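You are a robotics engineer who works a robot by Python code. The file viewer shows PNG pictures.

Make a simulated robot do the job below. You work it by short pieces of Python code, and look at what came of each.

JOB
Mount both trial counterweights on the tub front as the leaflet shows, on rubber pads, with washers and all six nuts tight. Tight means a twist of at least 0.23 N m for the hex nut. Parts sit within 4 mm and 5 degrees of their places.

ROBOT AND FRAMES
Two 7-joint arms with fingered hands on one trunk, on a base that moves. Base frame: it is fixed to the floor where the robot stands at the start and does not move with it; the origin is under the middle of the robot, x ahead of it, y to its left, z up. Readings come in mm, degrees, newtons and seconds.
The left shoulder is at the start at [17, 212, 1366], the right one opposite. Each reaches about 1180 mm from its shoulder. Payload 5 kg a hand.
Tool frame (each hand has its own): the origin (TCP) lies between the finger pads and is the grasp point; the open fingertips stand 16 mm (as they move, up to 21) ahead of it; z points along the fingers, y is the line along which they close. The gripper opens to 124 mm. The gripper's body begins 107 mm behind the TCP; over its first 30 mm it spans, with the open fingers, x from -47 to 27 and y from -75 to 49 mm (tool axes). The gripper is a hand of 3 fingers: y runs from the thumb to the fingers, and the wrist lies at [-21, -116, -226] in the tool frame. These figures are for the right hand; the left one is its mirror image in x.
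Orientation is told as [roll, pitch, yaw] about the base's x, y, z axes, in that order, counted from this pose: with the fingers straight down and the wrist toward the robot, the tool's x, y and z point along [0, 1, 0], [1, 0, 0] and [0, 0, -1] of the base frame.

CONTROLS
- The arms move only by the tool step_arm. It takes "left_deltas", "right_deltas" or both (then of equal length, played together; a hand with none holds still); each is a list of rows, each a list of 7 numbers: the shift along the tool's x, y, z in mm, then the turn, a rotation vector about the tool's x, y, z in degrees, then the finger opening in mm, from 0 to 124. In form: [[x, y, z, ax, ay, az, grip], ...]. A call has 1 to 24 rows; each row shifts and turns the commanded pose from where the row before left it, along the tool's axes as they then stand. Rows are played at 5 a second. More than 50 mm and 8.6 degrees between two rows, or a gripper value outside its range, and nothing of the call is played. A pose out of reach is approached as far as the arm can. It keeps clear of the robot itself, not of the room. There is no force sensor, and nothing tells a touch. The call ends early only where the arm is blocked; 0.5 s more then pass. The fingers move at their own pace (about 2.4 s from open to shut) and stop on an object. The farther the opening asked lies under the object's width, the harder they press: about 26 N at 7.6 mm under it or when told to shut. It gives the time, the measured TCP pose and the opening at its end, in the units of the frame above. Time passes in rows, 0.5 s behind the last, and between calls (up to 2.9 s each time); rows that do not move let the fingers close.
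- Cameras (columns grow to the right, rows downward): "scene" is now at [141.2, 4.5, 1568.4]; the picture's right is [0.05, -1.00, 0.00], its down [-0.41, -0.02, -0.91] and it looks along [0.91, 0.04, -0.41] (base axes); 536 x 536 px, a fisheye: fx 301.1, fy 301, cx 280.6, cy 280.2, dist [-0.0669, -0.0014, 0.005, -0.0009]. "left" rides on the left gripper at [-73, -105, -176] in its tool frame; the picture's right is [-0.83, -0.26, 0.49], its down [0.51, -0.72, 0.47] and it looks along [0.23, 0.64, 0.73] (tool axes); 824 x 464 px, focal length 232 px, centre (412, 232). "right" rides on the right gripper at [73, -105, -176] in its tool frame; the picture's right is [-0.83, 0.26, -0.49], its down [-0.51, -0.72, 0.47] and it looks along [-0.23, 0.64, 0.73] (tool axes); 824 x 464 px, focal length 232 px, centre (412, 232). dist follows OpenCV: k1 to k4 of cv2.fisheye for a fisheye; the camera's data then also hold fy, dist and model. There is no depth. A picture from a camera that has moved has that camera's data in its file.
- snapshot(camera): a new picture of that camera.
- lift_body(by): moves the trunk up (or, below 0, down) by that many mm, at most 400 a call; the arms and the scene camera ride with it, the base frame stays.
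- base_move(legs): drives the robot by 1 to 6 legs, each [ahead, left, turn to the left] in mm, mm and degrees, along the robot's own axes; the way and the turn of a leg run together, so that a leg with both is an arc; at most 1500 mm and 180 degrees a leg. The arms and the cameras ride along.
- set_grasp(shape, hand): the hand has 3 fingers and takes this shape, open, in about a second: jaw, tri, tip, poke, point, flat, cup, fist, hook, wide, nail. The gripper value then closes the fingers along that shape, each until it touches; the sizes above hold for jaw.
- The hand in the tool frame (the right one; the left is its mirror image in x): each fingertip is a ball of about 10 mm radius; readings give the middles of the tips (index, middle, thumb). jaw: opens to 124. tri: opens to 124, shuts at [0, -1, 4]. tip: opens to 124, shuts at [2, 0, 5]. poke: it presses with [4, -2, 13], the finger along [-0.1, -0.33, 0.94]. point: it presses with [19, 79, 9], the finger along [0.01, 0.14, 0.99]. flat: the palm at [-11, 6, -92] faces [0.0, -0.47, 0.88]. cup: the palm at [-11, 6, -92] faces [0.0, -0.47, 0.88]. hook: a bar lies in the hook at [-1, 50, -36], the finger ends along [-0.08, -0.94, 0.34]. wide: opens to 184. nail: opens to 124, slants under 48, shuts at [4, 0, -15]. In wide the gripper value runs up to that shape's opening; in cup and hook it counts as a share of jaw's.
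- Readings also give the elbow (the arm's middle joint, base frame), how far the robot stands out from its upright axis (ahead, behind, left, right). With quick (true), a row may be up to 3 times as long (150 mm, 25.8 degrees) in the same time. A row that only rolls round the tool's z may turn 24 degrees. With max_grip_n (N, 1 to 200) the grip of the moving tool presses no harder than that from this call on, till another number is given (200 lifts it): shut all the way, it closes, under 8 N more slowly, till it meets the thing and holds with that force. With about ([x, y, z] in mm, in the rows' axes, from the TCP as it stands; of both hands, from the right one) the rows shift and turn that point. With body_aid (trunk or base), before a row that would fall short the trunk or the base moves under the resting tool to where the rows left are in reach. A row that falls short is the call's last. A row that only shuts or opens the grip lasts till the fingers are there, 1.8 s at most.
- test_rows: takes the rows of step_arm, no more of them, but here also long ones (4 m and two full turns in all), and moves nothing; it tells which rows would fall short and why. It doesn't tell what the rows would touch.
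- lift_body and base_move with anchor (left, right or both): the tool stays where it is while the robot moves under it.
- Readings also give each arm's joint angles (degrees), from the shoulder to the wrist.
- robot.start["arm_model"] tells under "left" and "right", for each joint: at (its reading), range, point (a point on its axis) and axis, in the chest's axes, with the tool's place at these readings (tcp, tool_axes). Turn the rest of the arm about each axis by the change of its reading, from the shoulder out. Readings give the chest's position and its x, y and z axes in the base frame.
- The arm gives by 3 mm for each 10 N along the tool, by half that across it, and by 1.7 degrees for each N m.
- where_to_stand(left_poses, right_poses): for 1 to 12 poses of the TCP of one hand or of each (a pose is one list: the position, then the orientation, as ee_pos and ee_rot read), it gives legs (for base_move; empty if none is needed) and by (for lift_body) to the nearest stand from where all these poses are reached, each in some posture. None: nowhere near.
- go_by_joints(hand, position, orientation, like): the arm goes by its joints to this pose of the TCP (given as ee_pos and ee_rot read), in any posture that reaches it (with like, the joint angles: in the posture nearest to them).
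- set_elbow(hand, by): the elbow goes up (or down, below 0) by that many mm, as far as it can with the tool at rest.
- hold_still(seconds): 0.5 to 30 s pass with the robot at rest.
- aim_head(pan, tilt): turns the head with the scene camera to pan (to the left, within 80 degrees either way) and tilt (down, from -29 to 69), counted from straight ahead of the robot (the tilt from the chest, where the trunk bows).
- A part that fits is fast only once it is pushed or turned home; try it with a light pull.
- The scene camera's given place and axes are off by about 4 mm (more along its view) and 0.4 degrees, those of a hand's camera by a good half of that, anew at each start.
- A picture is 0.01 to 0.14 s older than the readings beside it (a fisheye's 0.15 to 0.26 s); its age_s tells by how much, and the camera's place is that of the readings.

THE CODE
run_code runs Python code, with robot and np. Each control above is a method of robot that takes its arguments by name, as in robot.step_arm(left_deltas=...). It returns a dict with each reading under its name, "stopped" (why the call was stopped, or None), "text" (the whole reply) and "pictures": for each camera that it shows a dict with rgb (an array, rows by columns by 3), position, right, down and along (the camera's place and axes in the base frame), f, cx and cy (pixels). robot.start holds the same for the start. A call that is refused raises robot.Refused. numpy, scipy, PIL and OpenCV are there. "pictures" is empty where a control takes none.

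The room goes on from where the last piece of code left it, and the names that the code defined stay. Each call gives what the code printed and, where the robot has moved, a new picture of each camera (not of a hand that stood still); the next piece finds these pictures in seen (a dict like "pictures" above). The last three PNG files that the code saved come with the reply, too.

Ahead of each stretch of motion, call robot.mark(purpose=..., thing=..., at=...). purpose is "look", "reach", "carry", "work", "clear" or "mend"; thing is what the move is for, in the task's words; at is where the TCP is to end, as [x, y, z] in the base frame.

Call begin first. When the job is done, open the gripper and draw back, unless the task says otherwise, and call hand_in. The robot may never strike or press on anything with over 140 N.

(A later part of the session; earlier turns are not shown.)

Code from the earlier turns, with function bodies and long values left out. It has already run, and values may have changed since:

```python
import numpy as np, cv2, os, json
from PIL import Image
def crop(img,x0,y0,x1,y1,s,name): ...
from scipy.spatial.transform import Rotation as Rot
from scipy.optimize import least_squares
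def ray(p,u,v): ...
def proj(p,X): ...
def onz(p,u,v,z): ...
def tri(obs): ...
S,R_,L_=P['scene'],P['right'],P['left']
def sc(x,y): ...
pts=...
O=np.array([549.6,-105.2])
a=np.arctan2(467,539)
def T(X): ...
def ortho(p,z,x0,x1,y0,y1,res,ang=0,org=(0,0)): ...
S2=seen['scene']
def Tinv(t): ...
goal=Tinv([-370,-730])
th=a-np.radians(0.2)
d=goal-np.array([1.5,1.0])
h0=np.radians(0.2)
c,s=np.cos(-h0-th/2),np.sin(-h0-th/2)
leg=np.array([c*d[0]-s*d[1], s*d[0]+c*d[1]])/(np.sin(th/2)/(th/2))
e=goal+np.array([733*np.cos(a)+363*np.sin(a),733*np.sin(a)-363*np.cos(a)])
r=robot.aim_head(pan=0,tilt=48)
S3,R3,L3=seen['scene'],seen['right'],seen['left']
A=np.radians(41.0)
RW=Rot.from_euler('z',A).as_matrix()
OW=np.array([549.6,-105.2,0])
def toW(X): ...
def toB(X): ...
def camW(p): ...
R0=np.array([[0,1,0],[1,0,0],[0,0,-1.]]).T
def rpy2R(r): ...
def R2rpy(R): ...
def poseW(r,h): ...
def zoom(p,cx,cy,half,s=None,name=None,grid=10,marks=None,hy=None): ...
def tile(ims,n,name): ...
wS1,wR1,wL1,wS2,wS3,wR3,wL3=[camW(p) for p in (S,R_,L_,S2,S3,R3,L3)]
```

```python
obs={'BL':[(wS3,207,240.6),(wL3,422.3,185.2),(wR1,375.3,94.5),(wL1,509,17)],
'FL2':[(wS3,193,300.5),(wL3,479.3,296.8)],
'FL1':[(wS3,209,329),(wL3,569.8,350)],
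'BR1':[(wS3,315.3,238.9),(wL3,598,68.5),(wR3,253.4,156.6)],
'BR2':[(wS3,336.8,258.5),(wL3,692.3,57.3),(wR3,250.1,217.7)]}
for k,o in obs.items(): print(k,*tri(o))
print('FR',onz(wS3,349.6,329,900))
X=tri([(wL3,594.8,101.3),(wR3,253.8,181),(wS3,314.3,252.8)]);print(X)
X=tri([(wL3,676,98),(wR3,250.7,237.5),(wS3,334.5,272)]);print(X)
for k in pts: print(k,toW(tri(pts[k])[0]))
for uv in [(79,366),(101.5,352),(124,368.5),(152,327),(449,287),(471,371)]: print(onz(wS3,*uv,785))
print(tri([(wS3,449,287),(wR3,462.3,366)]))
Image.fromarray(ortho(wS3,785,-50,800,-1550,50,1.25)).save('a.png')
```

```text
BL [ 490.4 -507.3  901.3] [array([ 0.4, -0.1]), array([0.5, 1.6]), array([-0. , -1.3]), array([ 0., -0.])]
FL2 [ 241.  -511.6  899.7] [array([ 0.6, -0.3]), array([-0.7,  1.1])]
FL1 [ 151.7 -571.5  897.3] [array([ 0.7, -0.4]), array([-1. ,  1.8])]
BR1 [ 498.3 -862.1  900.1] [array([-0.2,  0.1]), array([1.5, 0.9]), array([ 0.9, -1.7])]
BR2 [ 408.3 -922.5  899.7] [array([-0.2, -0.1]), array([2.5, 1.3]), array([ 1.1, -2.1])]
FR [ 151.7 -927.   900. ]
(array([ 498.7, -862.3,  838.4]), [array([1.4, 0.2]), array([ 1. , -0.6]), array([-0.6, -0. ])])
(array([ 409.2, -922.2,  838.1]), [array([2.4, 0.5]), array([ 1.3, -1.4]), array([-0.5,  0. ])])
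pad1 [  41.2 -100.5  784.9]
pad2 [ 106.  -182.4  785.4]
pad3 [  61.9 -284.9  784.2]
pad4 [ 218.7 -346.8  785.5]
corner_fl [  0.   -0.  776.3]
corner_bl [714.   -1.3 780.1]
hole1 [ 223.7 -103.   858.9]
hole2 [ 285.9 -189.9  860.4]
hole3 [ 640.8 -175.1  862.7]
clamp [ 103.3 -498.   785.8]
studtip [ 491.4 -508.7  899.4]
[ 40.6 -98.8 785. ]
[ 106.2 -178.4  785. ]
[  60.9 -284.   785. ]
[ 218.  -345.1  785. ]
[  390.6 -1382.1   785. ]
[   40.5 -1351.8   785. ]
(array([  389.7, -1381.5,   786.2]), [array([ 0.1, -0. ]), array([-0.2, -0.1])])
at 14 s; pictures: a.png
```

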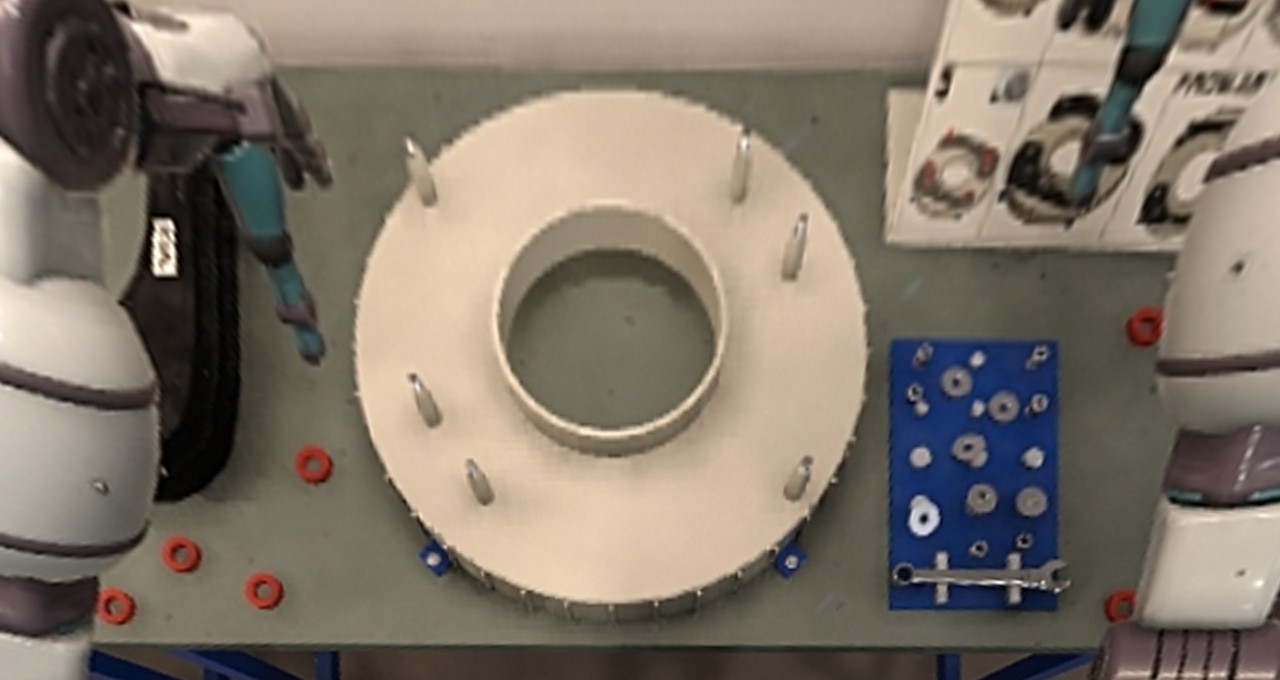

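```python
print(tri([(wS3,371.5,182.3),(wR3,434,120)]))
print(tri([(wS3,366,265),(wR3,346.5,252.5)]))
print(onz(wR3,498,339.5,783))
AM=robot.start['arm_model']
def fk_chest(h,q):
    m=AM[h]; Rm=np.eye(3); t=np.zeros(3); P=[];Ax=[]
    for i in range(7):
        ax=np.array(m['axis'][i]); ax=ax/np.linalg.norm(ax); pt=np.array(m['point'][i])
        P.append(Rm@pt+t); Ax.append(Rm@ax)
        Ri=Rot.from_rotvec(ax*np.radians(q[i]-m['at'][i])).as_matrix()
        t=Rm@(pt-Ri@pt)+t; Rm=Rm@Ri
    return Rm@np.array(m['tcp'])+t, Rm@np.array(m['tool_axes']).T, np.array(P),np.array(Ax)
def chestW(r): return toW(r['chest position']), RW.T@np.array(r['chest axes']).T
def fkW(h,q,ch):
    p,Rm,P,Ax=fk_chest(h,q); return ch[1]@p+ch[0], ch[1]@Rm, P@ch[1].T+ch[0], Ax@ch[1].T
def ik(h,p,Rt,q0,ch,it=60):
    q=np.array(q0,float); lim=np.array(AM[h]['range'])
    for _ in range(it):
        pp,RR,P,Ax=fkW(h,q,ch)
        e=np.r_[p-pp,300*Rot.from_matrix(Rt@RR.T).as_rotvec()]
        if np.linalg.norm(e)<0.05: break
        J=np.vstack([np.cross(Ax,pp-P).T,300*Ax.T])
        w=np.clip(np.minimum(q-lim[:,0],lim[:,1]-q)/25,0.05,1)
        dq=w*((J*w).T@np.linalg.solve((J*w)@(J*w).T+100*np.eye(6),e))
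        dq=np.degrees(dq); dq*=min(1,10/np.abs(dq).max())
        q=np.clip(q+dq,lim[:,0]+2,lim[:,1]-2)
    return q,np.linalg.norm(e)
def RY(yaw,pitch=0,roll=0): return Rot.from_euler('z',yaw,degrees=True).as_matrix()@rpy2R([roll,pitch,0])
last=r
ch=chestW(r)
for h in ('left','right'): print(fkW(h,r[h+'_joint angles'],ch)[0],poseW(r,h)[0],fkW(h,r[h+'_joint angles'],ch)[2])
def yawrange(h,p,ch,q0,y0=0):
    out=[]
    q,e=ik(h,np.array(p,float),RY(y0),q0,ch,200)
    if e>1: return None
    for sg in (-1,1):
        qq=q.copy(); y=y0
        while abs(y)<270:
            q2,e=ik(h,np.array(p,float),RY(y+sg*10),qq,ch)
            if e>1: break
            y+=sg*10; qq=q2
        out.append(y)
    return out
ST={'BL':(491,-508),'FL2':(241,-512),'FL1':(152,-571.5),'BR1':(498,-862),'BR2':(408.5,-922.5),'FR':(157,-926.5)}
for k,v in ST.items():
    print(k,[yawrange(h,[*v,900],ch,r[h+'_joint angles']) for h in ('left','right')])
print(yawrange('right',[390,-1382,790],ch,r['right_joint angles'],-30),yawrange('right',[40,-1352,790],ch,r['right_joint angles'],-30),yawrange('left',[41,-100,790],ch,r['left_joint angles'],30))
```

```text
(array([  646.7, -1064.3,  1044. ]), [array([-0.1,  0.2]), array([ 0.3, -0.3])])
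(array([  491. , -1058.3,   789.2]), [array([0.3, 0.3]), array([-0.2, -0.8])])
[  484.8 -1481.8   783. ]
[ 231.6 -480.5 1035.6] [ 232.6 -480.1 1036. ] [[-364.  -627.4 1366.5]
 [-364.8 -543.6 1366.5]
 [-324.4 -451.2 1264.5]
 [-195.6 -242.8 1033.4]
 [ -77.2 -302.1 1094.4]
 [ 116.  -460.5 1261.2]
 [ 149.  -460.1 1217.3]]
[  356.5 -1112.5  1045.8] [  357.6 -1113.2  1046.5] [[ -361.6  -883.3  1366.5]
 [ -360.8  -967.   1366.5]
 [ -298.4 -1039.1  1259.2]
 [ -120.9 -1204.   1025.3]
 [   10.  -1193.3  1088.7]
 [  241.1 -1134.7  1271.3]
 [  274.2 -1134.4  1227.4]]
BL [[-90, 110], [-20, 60]]
FL2 [[-220, 100], [-40, 230]]
FL1 [[-240, 90], [-40, 250]]
BR1 [[-80, 60], [-100, 90]]
BR2 [[-110, 80], [-120, 180]]
FR [[-250, 50], [-90, 240]]
[-120, 40] [-260, 180] [-170, 260]
at 14 s; pictures: none, as the robot has not moved
```

```python
from scipy.spatial.transform import Slerp
cmd={h:[*poseW(last,h),124.] for h in ('left','right')}
LOG=[]; PICS=[]
def rotang(Ra,Rb): return np.degrees(np.linalg.norm(Rot.from_matrix(Ra.T@Rb).as_rotvec()))
def dense(start,wps,blend=30):
    pts=[start]+[list(w) for w in wps]
    for i in range(1,len(pts)):
        pts[i][0]=np.array(pts[i][0],float)
        if pts[i][1] is None: pts[i][1]=pts[i-1][1]
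        if pts[i][2] is None: pts[i][2]=pts[i-1][2]
    def lerp(a,b,t):
        return [a[0]+(b[0]-a[0])*t, a[1]@Rot.from_rotvec(Rot.from_matrix(a[1].T@b[1]).as_rotvec()*t).as_matrix(), a[2]+(b[2]-a[2])*t]
    L=[max(np.linalg.norm(pts[i+1][0]-pts[i][0]),1e-6) for i in range(len(pts)-1)]
    out=[pts[0]]; cur=pts[0]
    for i in range(1,len(pts)):
        if i<len(pts)-1 and blend>0:
            a_=lerp(pts[i],pts[i-1],min(blend/L[i-1],0.5)); b_=lerp(pts[i],pts[i+1],min(blend/L[i],0.5))
            out+=[lerp(cur,a_,t) for t in np.linspace(0,1,41)[1:]]
            out+=[lerp(lerp(a_,pts[i],t),lerp(pts[i],b_,t),t) for t in np.linspace(0,1,21)[1:]]
            cur=b_
        else:
            out+=[lerp(cur,pts[i],t) for t in np.linspace(0,1,41)[1:]]; cur=pts[i]
    return out,lerp
def plan(h,wps,v=44,w=7.8,blend=30,n=None,start=None,ease=(True,True)):
    D,lerp=dense(start or cmd[h],wps,blend)
    c=np.r_[0,np.cumsum([max(np.linalg.norm(D[i+1][0]-D[i][0])/v,rotang(D[i][1],D[i+1][1])/w,1e-9) for i in range(len(D)-1)])]
    tot=c[-1]
    def wts(n):
        x=np.ones(n)
        if ease[0] and n>1: x[0]*=0.45
        if ease[0] and n>3: x[1]*=0.85
        if ease[1] and n>1: x[-1]*=0.35
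        if ease[1] and n>3: x[-2]*=0.75
        return x
    if n is None:
        n=1
        while wts(n).sum()<tot: n+=1
    s=np.cumsum(wts(n)); s=s/s[-1]*tot
    out=[]
    for x in s:
        i=min(max(np.searchsorted(c,x)-1,0),len(D)-2); out.append(lerp(D[i],D[i+1],min(1,(x-c[i])/(c[i+1]-c[i]))))
    return out
def torows(h,poses,start=None):
    p,Rm,g=start or cmd[h]; rows=[]
    for q in poses:
        rows.append([float(x) for x in (*(Rm.T@(q[0]-p)),*Rot.from_matrix(Rm.T@q[1]).as_rotvec(degrees=True),q[2])]); p,Rm=q[0],q[1]
    return rows
def status(r,hs=('left','right')):
    for h in hs:
        p,Rm=poseW(r,h); e=Rot.from_matrix(Rm@cmd[h][1].T).as_rotvec(degrees=True)
        print(f"t{r['t']} {h} p",p,'rpy',R2rpy(Rm),'dp',p-cmd[h][0],'dr',np.round(e,2).tolist(),'g',r[h+'_grip_width'],'tips',r[h+'_fingertips'])
    if r.get('stopped'): print('STOPPED',r['stopped'])
    extra=[l for l in r['text'].split('\n') if l.split(':')[0] not in r]
    if extra: print('EXTRA',extra)
def keep(r):
    global last
    last=r; LOG.append({k:v for k,v in r.items() if k!='pictures'})
    for k,p in (r.get('pictures') or {}).items():
        q=camW(p); q['cam']=k; q['t']=r['t']; q['read']=LOG[-1]; PICS.append(q)
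def play(left=None,right=None,quiet=False,**kw):
    d={h:x for h,x in (('left',left),('right',right)) if x is not None}
    n=max(len(x) for x in d.values())
    for h in d: d[h]=list(d[h])+[d[h][-1]]*(n-len(d[h]))
    k=int(np.ceil(n/24)); m=int(np.ceil(n/k))
    for i in range(0,n,m):
        args={h+'_deltas':torows(h,d[h][i:i+m]) for h in d}
        r=robot.step_arm(**args,**kw)
        for h in d: cmd[h]=list(d[h][i:i+m][-1])
        keep(r)
        if r.get('stopped'):
            status(r,d.keys()); raise RuntimeError('stopped: '+str(r['stopped']))
    if not quiet: status(r,d.keys())
    return r
def test(left=None,right=None):
    d={h:x for h,x in (('left',left),('right',right)) if x is not None}
    n=max(len(x) for x in d.values()); st=int(np.ceil(n/24))
    for h in d:
        x=list(d[h])+[d[h][-1]]*(n-len(d[h])); d[h]=x[::-1][::st][::-1]
    t=robot.test_rows(**{h+'_deltas':torows(h,d[h]) for h in d}); print(n,'rows:',t['text']); return t
def mark(purpose,thing,p): robot.mark(purpose=purpose,thing=thing,at=[round(float(x),1) for x in toB(p)])
def snap(cam):
    r=robot.snapshot(camera=cam); q=camW(r['pictures'][cam]); q['cam']=cam; q['t']=r.get('t'); q['read']=LOG[-1] if LOG else None; PICS.append(q); return q
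def sync(h): cmd[h][0],cmd[h][1]=poseW(last,h)
PAD={1:(41,-99.5),2:(106,-180),3:(61.5,-284.5),4:(218.3,-346),5:(390,-1382),6:(41,-1355)}
tgt=[*PAD[6],850]
mark('reach','rubber pad',tgt)
r=robot.set_grasp(shape='nail',hand='right'); keep(r); status(r,['right'])
path=plan('right',[([*PAD[6],930],RY(-20),64),(tgt,RY(-20),60)],blend=70)
test(right=path)
r=play(right=path); print(r['pictures'].keys())
```

```text
t14.7 right p [  357.6 -1113.2  1046.6] rpy [ 0.  -0.1  0.5] dp [0.  0.  0.1] dr [0.0, 0.0, 0.0] g 116.2 tips [[0.8, 71.1, 3.1], [-14.1, -4.2, -55.8], [0.8, -72.2, 1.8]]
13 rows: every row is in reach
right fingertips at the last pose, as now bent (base frame): [[1534.0, -1075.0, 847.0], [1469.0, -1115.0, 907.0], [1401.0, -1127.0, 848.0]]
t18.6 right p [   42.5 -1354.5   850.4] rpy [  0.    0.  -19.9] dp [1.5 0.5 0.4] dr [0.0, 0.0, 0.1] g 59.9 tips [[1.0, 38.8, -5.1], [-13.2, -4.3, -56.4], [1.1, -41.2, -6.4]]
dict_keys([])
at 19 s; pictures: scene, right
```

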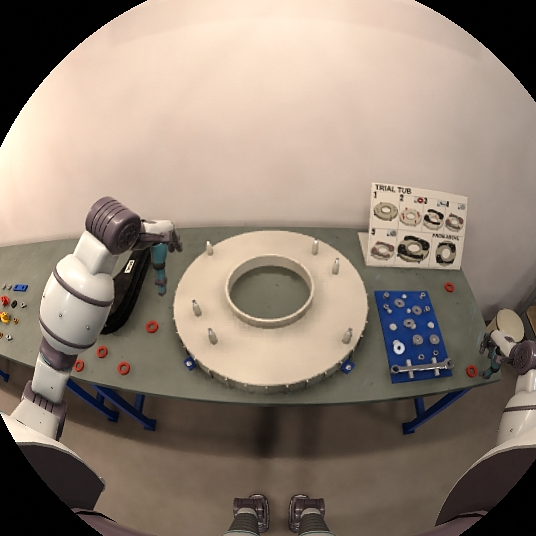

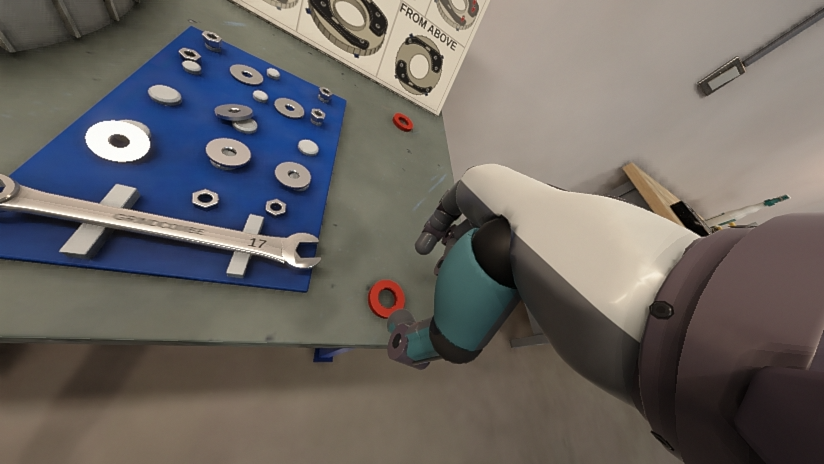

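```python
s=snap('scene'); q=snap('right')
zoom(s,414,226,56,9,'a.png',grid=0,hy=48)
zoom(q,175,165,175,4,'b.png',grid=20,hy=140)
zoom(q,410,290,70,7,'c.png',hy=80)
R4=q; S4=s
```

```text
at 19 s; pictures: a.png, b.png, c.png
```

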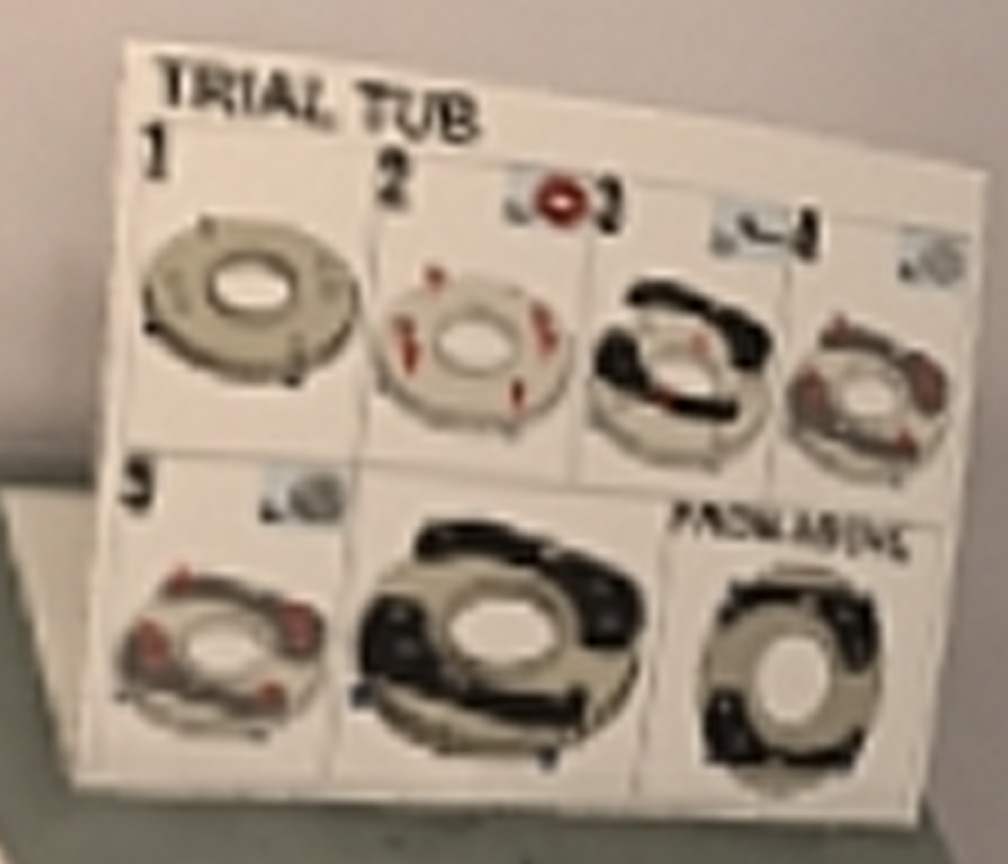

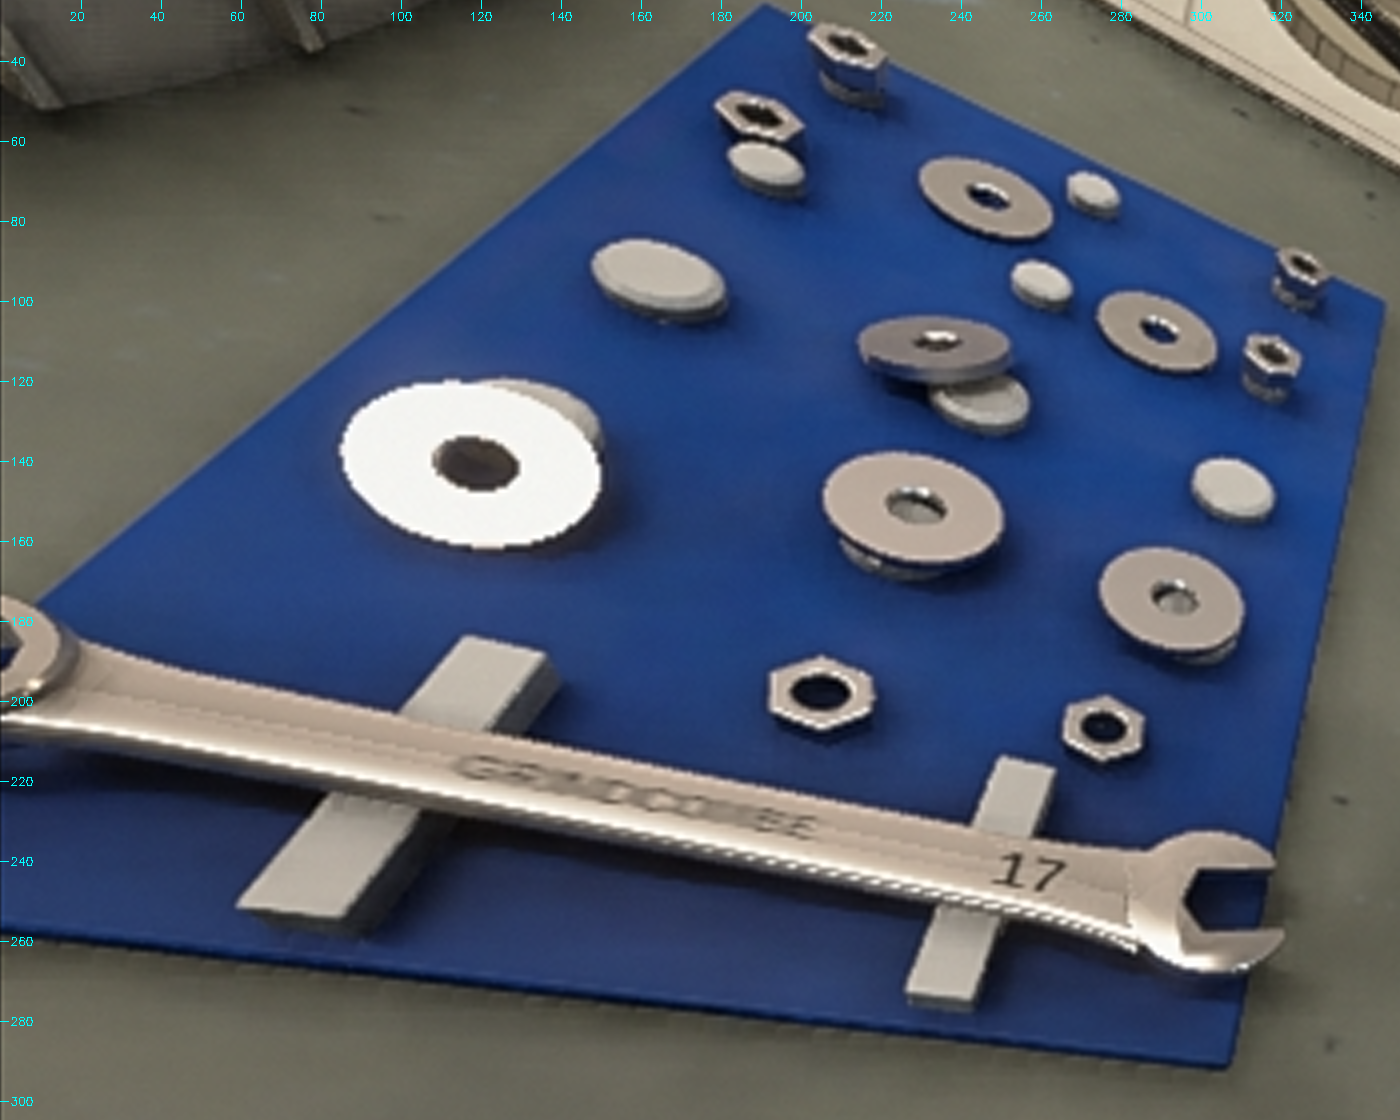

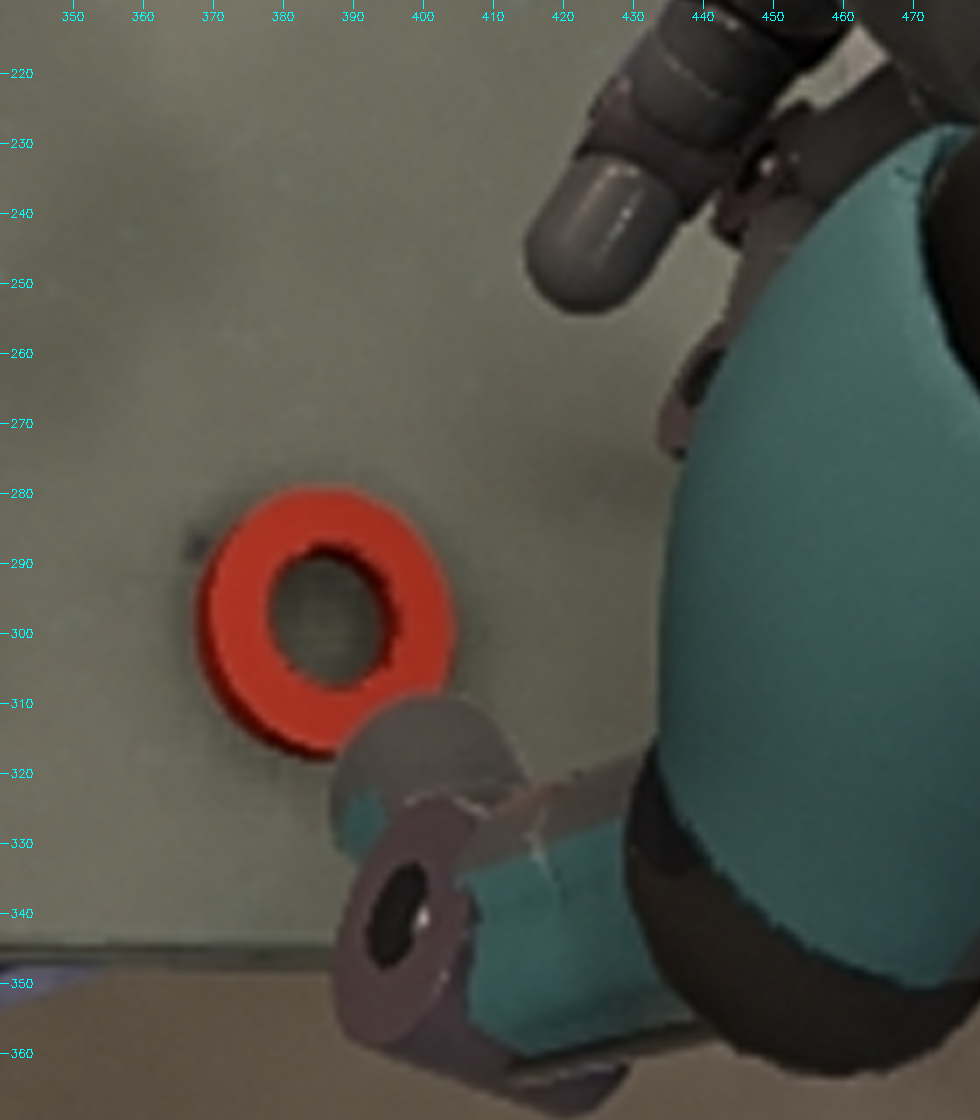

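```python
from scipy import ndimage as ndi
from skimage import measure
```

```text
Traceback (most recent call last):
  File "code12", line 3, in <module>
    from skimage import measure
ModuleNotFoundError: No module named 'skimage'
at 19 s; pictures: none, as the robot has not moved
```

```python
from scipy import ndimage as ndi
def redmap(img):
    f=img.astype(float); return (f[...,0]-f[...,1])
def contours(m,level,c,half,up=6):
    x0,y0=max(0,int(c[0]-half)),max(0,int(c[1]-half))
    sub=m[y0:int(c[1]+half),x0:int(c[0]+half)].astype(np.float32)
    big=cv2.resize(sub,None,fx=up,fy=up,interpolation=cv2.INTER_CUBIC)
    cs,_=cv2.findContours((big>level).astype(np.uint8),cv2.RETR_LIST,cv2.CHAIN_APPROX_NONE)
    cs=sorted(cs,key=lambda c:-len(c))
    return [(c[:,0,:]+.5)/up-.5+[x0,y0] for c in cs]
def backz(p,uv,z): return np.array([onz(p,u,v,z) for u,v in uv])
def fitcirc(P,f=0.4):
    c=P[:,:2].mean(0); r0=np.linalg.norm(P[:,:2]-c,axis=1).mean()
    s=least_squares(lambda x:np.linalg.norm(P[:,:2]-x[:2],axis=1)-x[2],[*c,r0],loss='cauchy',f_scale=f)
    return s.x,np.median(np.abs(s.fun))
m=redmap(R4['rgb']); print(m[298,364:410])
cs=contours(m,85,(386,298),26)
for z in (783,785,787):
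    print(z,[fitcirc(backz(R4,c[::4],z)) for c in cs[:2]])
print(tri([(R4,386.6,297.6),(S4,471.3,371)]))
print(tri([(R4,402.5,121.7),(wR3,462.3,366),(S4,449,287)]))
tl=lambda r,h,x: poseW(r,h)[0]+poseW(r,h)[1]@np.array(x)
for t in last['right_fingertips']: print(proj(R4,tl(last,'right',t)))
Image.fromarray(ortho(R4,785,0,90,-1400,-1310,0.12)).save('a.png')
zoom(S4,471,371,12,30,'b.png',grid=5)
```

```text
[  2.   2.   8.  27.  55.  82. 103. 116. 120. 120. 121. 120. 116.  96.  58.  23.   4.   1.   1.   2.   1.   2.   1.   2.   2.   2.   2.   3.   5.  17.  37.
  58.  77.  96. 109. 116. 117. 116. 112.  95.  62.  27.   6.   1.   0.   0.]
783 [(array([   43.1, -1357.4,    21. ]), np.float64(0.2580728397431251)), (array([   43.3, -1357.4,    12. ]), np.float64(0.13981078130620084))]
785 [(array([   42.5, -1356.6,    20.8]), np.float64(0.2565822112498992)), (array([   42.6, -1356.6,    11.9]), np.float64(0.13857998472269806))]
787 [(array([   41.9, -1355.7,    20.6]), np.float64(0.2550922194856611)), (array([   42. , -1355.7,    11.8]), np.float64(0.13735151728993955))]
(array([   43.3, -1359.3,   778.1]), [array([0.1, 1.1]), array([-0.1, -0.4])])
(array([  389.5, -1381.8,   786.1]), [array([0.2, 0. ]), array([-0.1,  0.1]), array([-0.1, -0.1])])
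[425.5 243.9]
[464.7 267.1]
[403.4 319.9]
at 19 s; pictures: a.png, b.png
```

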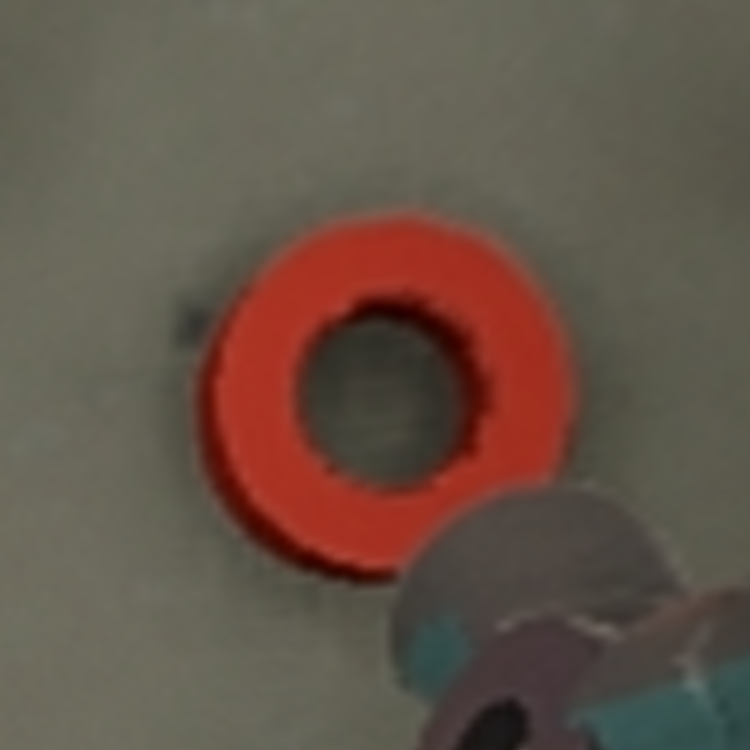

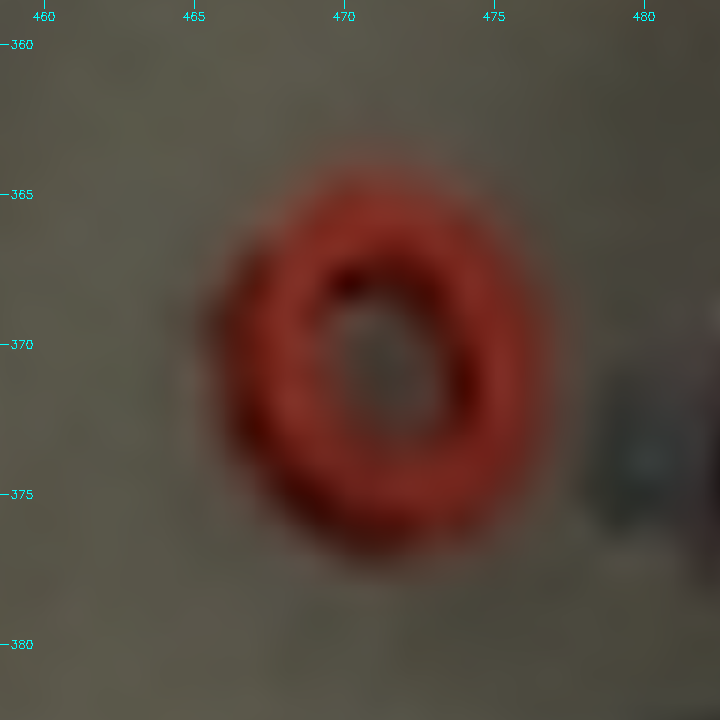

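```python
for p,c in ((wS1,'scene'),(wS2,'scene'),(wS3,'scene'),(wR1,'right'),(wR3,'right'),(wL1,'left'),(wL3,'left')): p['cam']=c
cr=lambda x0,y0,s:(lambda X,Y:(x0+(X+.5)/s-.5,y0+(Y+.5)/s-.5))
r3=cr(220,280,5); r4=cr(0,25,4); s3=cr(350,170,6)
FE={}
for k,o in pts.items(): FE[k]=[({id(S):wS1,id(R_):wR1,id(L_):wL1}[id(p)],u,v) for p,u,v in o]
FE.pop('studtip')
for k,o in obs.items(): FE[k]=list(o)
FE['pad1'].append((wS3,79,366)); FE['pad2'].append((wS3,101.5,352)); FE['pad3'].append((wS3,124,368.5)); FE['pad4'].append((wS3,152,327))
FE['clamp']+=[(wL3,537.5,418)]
FE['hole1']+=[(wL3,288,407)]; FE['hole2']+=[(wL3,323,354)]
tab={'matBL':((495,135),(765,4),(146,726)),'N1':((550,252),(847,45),(217,747)),'N2':((453,380),(759,113),(216,818)),'pa':((443,456),(766,162),(237,847)),
'pb':((726,342),(1092,189),(324,757)),'pc':((650,541),(1041,281),(352,843)),'W1':((626,397),(987,197),(296,798)),'W2':((745,569),(1158,331),(400,840)),
'N4':((850,620),(1272,353),(463,830)),'pd':((318,703),(658,273),(258,941)),'W3':((534,730),(936,341),(352,918)),'pe':((770,861),(1233,486),(484,930)),
'N3':(None,(1301,266),(438,747)),'W4':(None,(475,463),(294,1068)),'W5':(None,(915,505),(407,1016)),'W6':(None,(1173,597),(508,1016)),'N5':(None,(821,691),(427,1120)),'N6':(None,(1104,727),(514,1094)),
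'matBR':(None,(1385,302),(462,726)),'matFR':(None,(1228,1066),(611,1237))}
for k,(a3,a4,as3) in tab.items():
    FE[k]=([(wR3,*r3(*a3))] if a3 else [])+[(R4,*r4(*a4)),(wS3,*s3(*as3))]
FE['pad5']=[(R4,402.5,121.7),(wR3,*r3(1214,432)),(S4,449,287)]
FE['pad6']=[(R4,386.9,297.6),(S4,471.7,370.6)]
FE['leafTL']=[(wS3,371.5,182.3),(wR3,434,120)]
# known points: fingertip centres
KN=[(R4,tl(last,'right',last['right_fingertips'][0]),423.3,245.3),(R4,tl(last,'right',last['right_fingertips'][2]),401,323)]
CAL={c:np.zeros(6) for c in ('scene','left','right')}
def cal(p,x=None,y=None):
    x=CAL[p['cam']] if x is None else x
    if y is not None: x=x+y
    M=np.stack([p['right'],p['down'],p['along']],1); U,_,V=np.linalg.svd(M); M=U@V
    q=dict(p); q['position']=p['position']+M@x[:3]; M=M@Rot.from_rotvec(x[3:],degrees=True).as_matrix()
    q['right'],q['down'],q['along']=M.T; return q
def BA(FE,KN,same=(),show=True):
    from scipy.sparse import lil_matrix
    names=list(FE); views={}
    for o in FE.values():
        for p,u,v in o: views[id(p)]=p
    for p,*_ in KN: views[id(p)]=p
    vid=list(views); cams=['scene','left','right']
    X0=np.array([tri(FE[k])[0] for k in names])
    nv=len(vid); sig={'scene':[3,3,5,.3,.3,.3],'left':[2,2,3,.2,.2,.2],'right':[2,2,3,.2,.2,.2]}
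    byv={i:[(j,u,v) for j,k in enumerate(names) for p,u,v in FE[k] if id(p)==i] for i in vid}
    def res(z,det=False):
        C=z[:18].reshape(3,6); Vv=z[18:18+6*nv].reshape(nv,6); X=z[18+6*nv:].reshape(-1,3); out=[]
        for n,i in enumerate(vid):
            p=views[i]; q=cal(p,C[cams.index(p['cam'])],Vv[n])
            if byv[i]:
                b=np.array(byv[i]); out.append(((proj(q,X[b[:,0].astype(int)])-b[:,1:])/0.4).ravel())
            q=cal(p,C[cams.index(p['cam'])])
            for pp,Xk,u,v in KN:
                if pp is p: out.append((proj(q,Xk)-[u,v])/0.8)
        out+=[C[i]/sig[c] for i,c in enumerate(cams)]+[(Vv/[.5,.5,.5,.07,.07,.07]).ravel()]
        for g in same:
            zz=np.array([X[names.index(k),2] for k in g]); out.append((zz-zz.mean())/0.3)
        return np.concatenate(out)
    s=least_squares(res,np.r_[np.zeros(18+6*nv),X0.ravel()],loss='soft_l1',max_nfev=30,x_scale='jac')
    for i,c in enumerate(cams): CAL[c]=s.x[6*i:6*i+6]
    X=dict(zip(names,s.x[18+6*nv:].reshape(-1,3)))
    sd=np.sqrt(np.diag(np.linalg.inv(s.jac.T@s.jac)))
    print('rms',np.sqrt(np.mean(s.fun**2)))
    for i,c in enumerate(cams): print(c,np.round(CAL[c],2).tolist(),np.round(sd[6*i:6*i+6],2).tolist())
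    if show:
        for j,k in enumerate(names): print(k,X[k],sd[18+6*nv+3*j:][:3],np.round([np.linalg.norm(proj(cal(p),X[k])-[u,v]) for p,u,v in FE[k]],1))
    return X
SAME=[['pad1','pad2','pad3','pad4','pad5','pad6'],['BL','FL1','FL2','BR1','BR2'],['pa','pb','pc'],['pd','pe'],['W1','W2'],['N2','N5','N6'],['N1','N3','N4'],['matBL','matBR','matFR'],['hole1','hole2','hole3'],['corner_fl','corner_bl']]
XB=BA(FE,KN,SAME)
```

```text
rms 0.5015847997529327
scene [0.82, -2.05, 3.35, -0.17, 0.08, -0.23] [2.06, 2.26, 1.77, 0.15, 0.11, 0.09]
left [1.54, 2.68, -0.98, 0.04, 0.14, -0.05] [1.66, 1.33, 1.56, 0.11, 0.14, 0.09]
right [1.61, -1.6, 1.63, -0.02, 0.07, -0.12] [0.69, 0.73, 1.66, 0.1, 0.13, 0.09]
pad1 [  40.  -102.5  784.1] [1.  1.2 1.7] [0.4 0.3 0.2 0.5]
pad2 [ 104.8 -184.7  784.2] [0.9 1.2 1.7] [0.3 0.3 0.4 0.2]
pad3 [  60.3 -287.4  784.1] [1.  1.3 1.7] [0.2 0.6 0.6 0.3]
pad4 [ 217.  -349.8  784.2] [1.  1.3 1.7] [0.4 0.2 0.4 0.1]
corner_fl [ -1.4  -2.1 775.7] [1.1 1.3 1.8] [0.4 1.4 0.8]
corner_bl [714.1  -3.  775.8] [2.6 1.5 1.8] [1.  0.5 0.9]
hole1 [ 222.4 -105.5  858. ] [0.9 1.2 1.8] [0.3 0.1 0.8 0.6]
hole2 [ 284.3 -192.4  858.2] [1.  1.2 1.8] [0.7 0.2 0.3 0.5]
hole3 [ 640.9 -177.7  858.3] [2.3 1.5 1.8] [1.1 0.4 0.9]
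clamp [ 101.5 -499.2  787.3] [0.9 1.3 1.8] [0.4 0.5 0.2 0.4]
BL [ 489.2 -509.7  899.6] [1.3 1.3 1.8] [0.4 1.  0.1 0.4]
FL2 [ 238.1 -514.7  899.6] [1.  1.2 1.8] [0.4 0.3]
FL1 [ 149.1 -574.3  899.6] [0.9 1.2 1.8] [0.3 0.5]
BR1 [ 498.  -864.1  899.6] [1.2 1.1 1.8] [0.  0.5 0.4]
BR2 [ 408.1 -924.5  899.6] [1.1 1.  1.8] [0.1 0.8 0.5]
matBL [  377.  -1065.9   784. ] [1.3 1.1 1.9] [0.5 0.4 0.1]
N1 [  347.3 -1099.5   801. ] [1.2 1.  1.8] [0.5 0.3 0.3]
N2 [  305.3 -1091.6   793.6] [1.1 1.  1.8] [0.6 0.5 0.3]
pa [  286.8 -1099.6   792.1] [1.1 1.  1.8] [0.6 0.5 0.1]
pb [  346.8 -1169.4   792.1] [1.2 1.1 1.8] [0.5 0.3 0.4]
pc [  286.5 -1169.7   792. ] [1.1 1.  1.8] [0.5 0.1 0.2]
W1 [  320.1 -1144.9   789.3] [1.2 1.  1.8] [0.6 0.3 0.2]
W2 [  289.4 -1203.8   789.3] [1.2 1.1 1.8] [0.6 0.2 0.4]
N4 [  286.7 -1239.5   801.1] [1.2 1.1 1.8] [0.7 0.5 0.2]
pd [  226.8 -1099.4   791.9] [1.1 1.  1.7] [0.7 0.4 0.2]
W3 [  236.3 -1156.6   795.7] [1.1 1.  1.8] [0.7 0.4 0.4]
pe [  226.5 -1239.4   791.8] [1.1 1.1 1.7] [0.7 0.3 0.3]
N3 [  345.5 -1240.5   801.1] [1.8 1.2 1.8] [0.2 0.3]
W4 [  147.9 -1102.    795.7] [1.3 1.2 2.1] [0.4 0.2]
W5 [  171.9 -1172.    798. ] [1.6 1.1 2.3] [0.3 0.2]
W6 [  167.3 -1233.6   798.8] [1.9 1.1 2.6] [0.3 0.2]
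N5 [  113.4 -1172.2   793.6] [1.  1.  1.8] [0.3 0.4]
N6 [  122.5 -1227.4   793.6] [1.1 1.1 1.8] [0.2 0.4]
matBR [  376.4 -1274.3   784. ] [2.  1.3 1.9] [0.3 0.1]
matFR [   41.6 -1274.2   784. ] [1.  1.2 1.9] [0.5 0.9]
pad5 [  394.2 -1384.9   784.2] [1.5 1.5 1.7] [0.4 0.8 0.3]
pad6 [   44.5 -1359.2   784.2] [1.  1.3 1.7] [0.4 0.3]
leafTL [  644.8 -1064.3  1045.9] [6.7 1.4 3.6] [0.4 0.3]
at 19 s; pictures: none, as the robot has not moved
```

```python
def pinch(r,h):
    t=np.array(r[h+'_fingertips']); p,Rm=poseW(r,h); return p+Rm@t[0], p+Rm@t[2]
def at(c,Rm,off): return np.array(c,float)-Rm@np.array(off,float)
print(fitcirc(backz(cal(R4),cs[0][::4],784.2)),fitcirc(backz(cal(R4),cs[1][::4],784.2)))
sync('right')
Rg=RY(-20)
tgt=at([44.3,-1359.0,796],Rg,[1.2,-1.2,-7])
mark('reach','rubber pad',tgt)
r=play(right=plan('right',[(tgt,Rg,49)],v=22))
print(pinch(r,'right'))
q=snap('right'); R5=q
zoom(q,425,280,70,7,'a.png',marks=[proj(cal(q),x) for x in pinch(r,'right')])
```

```text
(array([   44.9, -1359.3,    20.9]), np.float64(0.26170138001438303)) (array([   45.1, -1359.3,    11.9]), np.float64(0.1396199668853466))
t20.1 right p [   42.8 -1361.6   788.4] rpy [  0.1   0.  -19.9] dp [-2.2 -1.  -0.6] dr [0.09, -0.03, 0.1] g 44.3 tips [[2.9, 30.0, -13.3], [-13.1, -4.2, -58.7], [2.5, -31.6, -14.0]]
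(array([   72. , -1369.1,   801.7]), array([   14. , -1348.5,   802.4]))
at 20 s; pictures: scene, right, a.png
```

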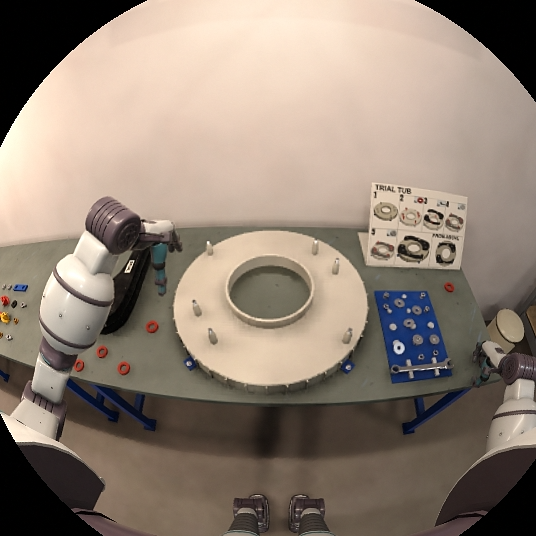

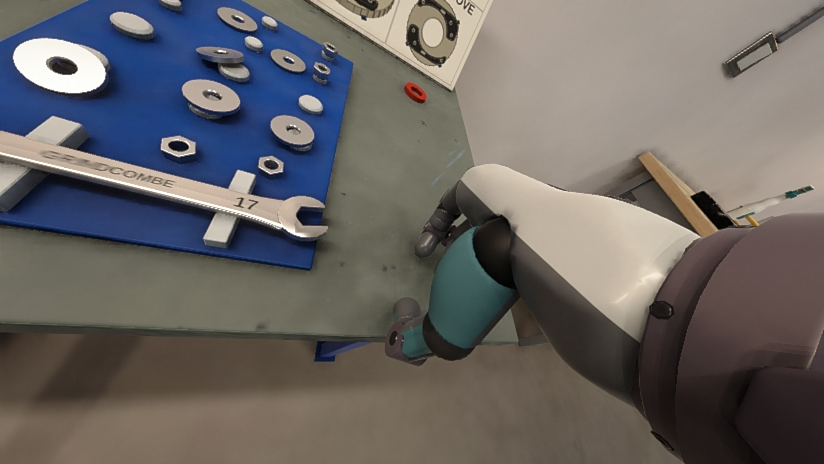

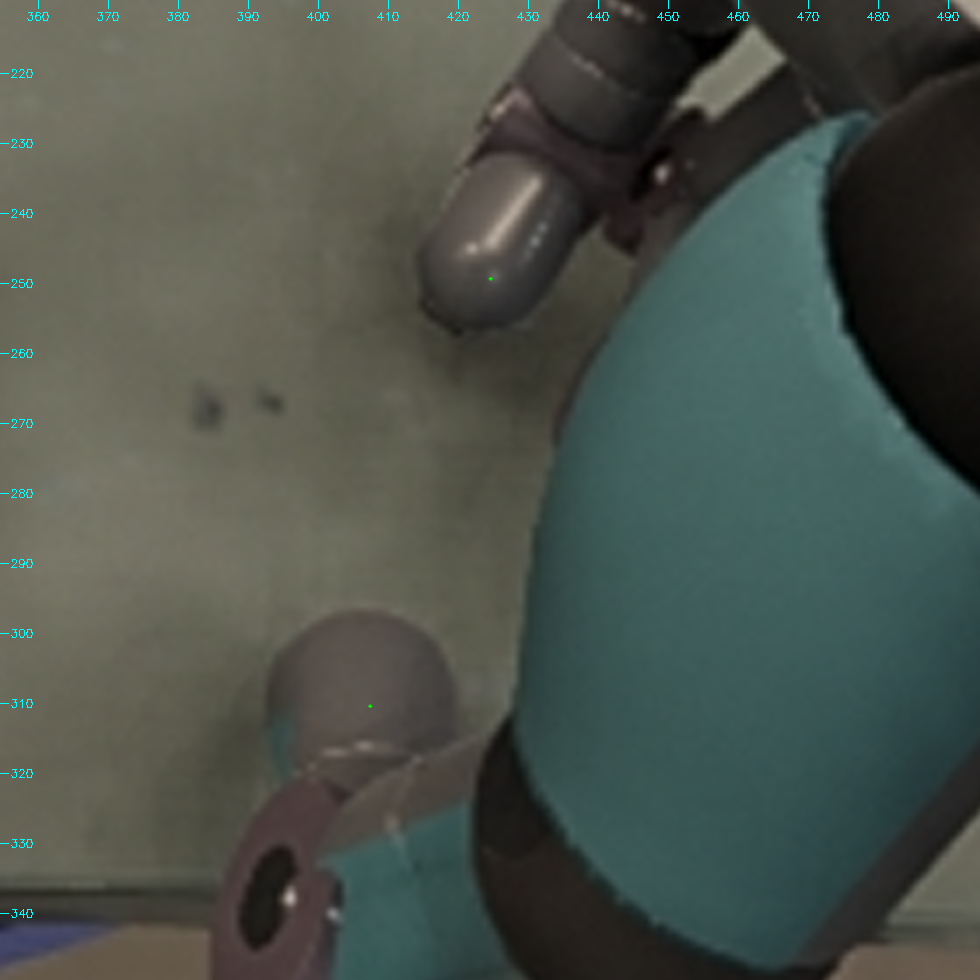

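```python
s=snap('scene'); S5=s
tile([zoom(S4,470,385,66,5,hy=100),zoom(S5,470,385,66,5,hy=100)],2,'a.png')
q=snap('right')
Image.fromarray(cv2.resize(q['rgb'],None,fx=2,fy=2,interpolation=cv2.INTER_CUBIC)).save('b.png')
Image.fromarray(cv2.resize(S5['rgb'],None,fx=2.5,fy=2.5,interpolation=cv2.INTER_CUBIC)).save('c.png')
print(proj(cal(q),[44.9,-1359.3,784]), proj(cal(S5),[44.9,-1359.3,784]))
print(last['text'])
print(onz(cal(R4),367.5,288,780),onz(cal(q),384,268,780),onz(cal(q),393,267,780))
```

```text
[407.3 281.4] [471.5 370.3]
t: 20.1
left_ee_pos: [1041.0, -315.9, 1036.1]
left_ee_rot: [0.0, 0.1, 41.5]
left_grip_width: 123.5
left_shape: jaw
left_fingertips: [[-9.1, 71.4, 3.3], [15.5, 71.0, 4.9], [0.2, -72.4, 2.3]]
left_joint angles: [32.1, 39.9, -16.3, 123.5, 31.6, -93.3, 32.3]
left_elbow: [560.4, -419.4, 1032.7]
right_ee_pos: [1475.2, -1104.7, 788.4]
right_ee_rot: [0.1, 0.0, 21.1]
right_grip_width: 44.3
right_shape: nail
right_fingertips: [[2.9, 30.0, -13.3], [-13.1, -4.2, -58.7], [2.5, -31.6, -14.0]]
right_joint angles: [-11.1, 24.8, 32.2, 109.6, 31.2, -64.2, 1.9]
right_elbow: [962.9, -1316.6, 957.5]
right joints allow a turn about the tool's z of: [240.0, -200.0]
trunk travel left (down, up): [-549.0, 14.0]
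robot x, y, heading: [757.7, -926.8, 42.1]
stands out: [709.0, 260.0, 605.0, 657.0]
chest position: [757.0, -927.0, 1370.1]
chest axes: [[0.7371, 0.6529, -0.1743], [-0.6631, 0.7485, 0.0], [0.1304, 0.1156, 0.9847]]
head pan, tilt: [-0.1, 48.0]
[   54.4 -1337.    780. ] [   55.8 -1337.4   780. ] [   58.5 -1346.5   780. ]
at 20 s; pictures: a.png, b.png, c.png
```

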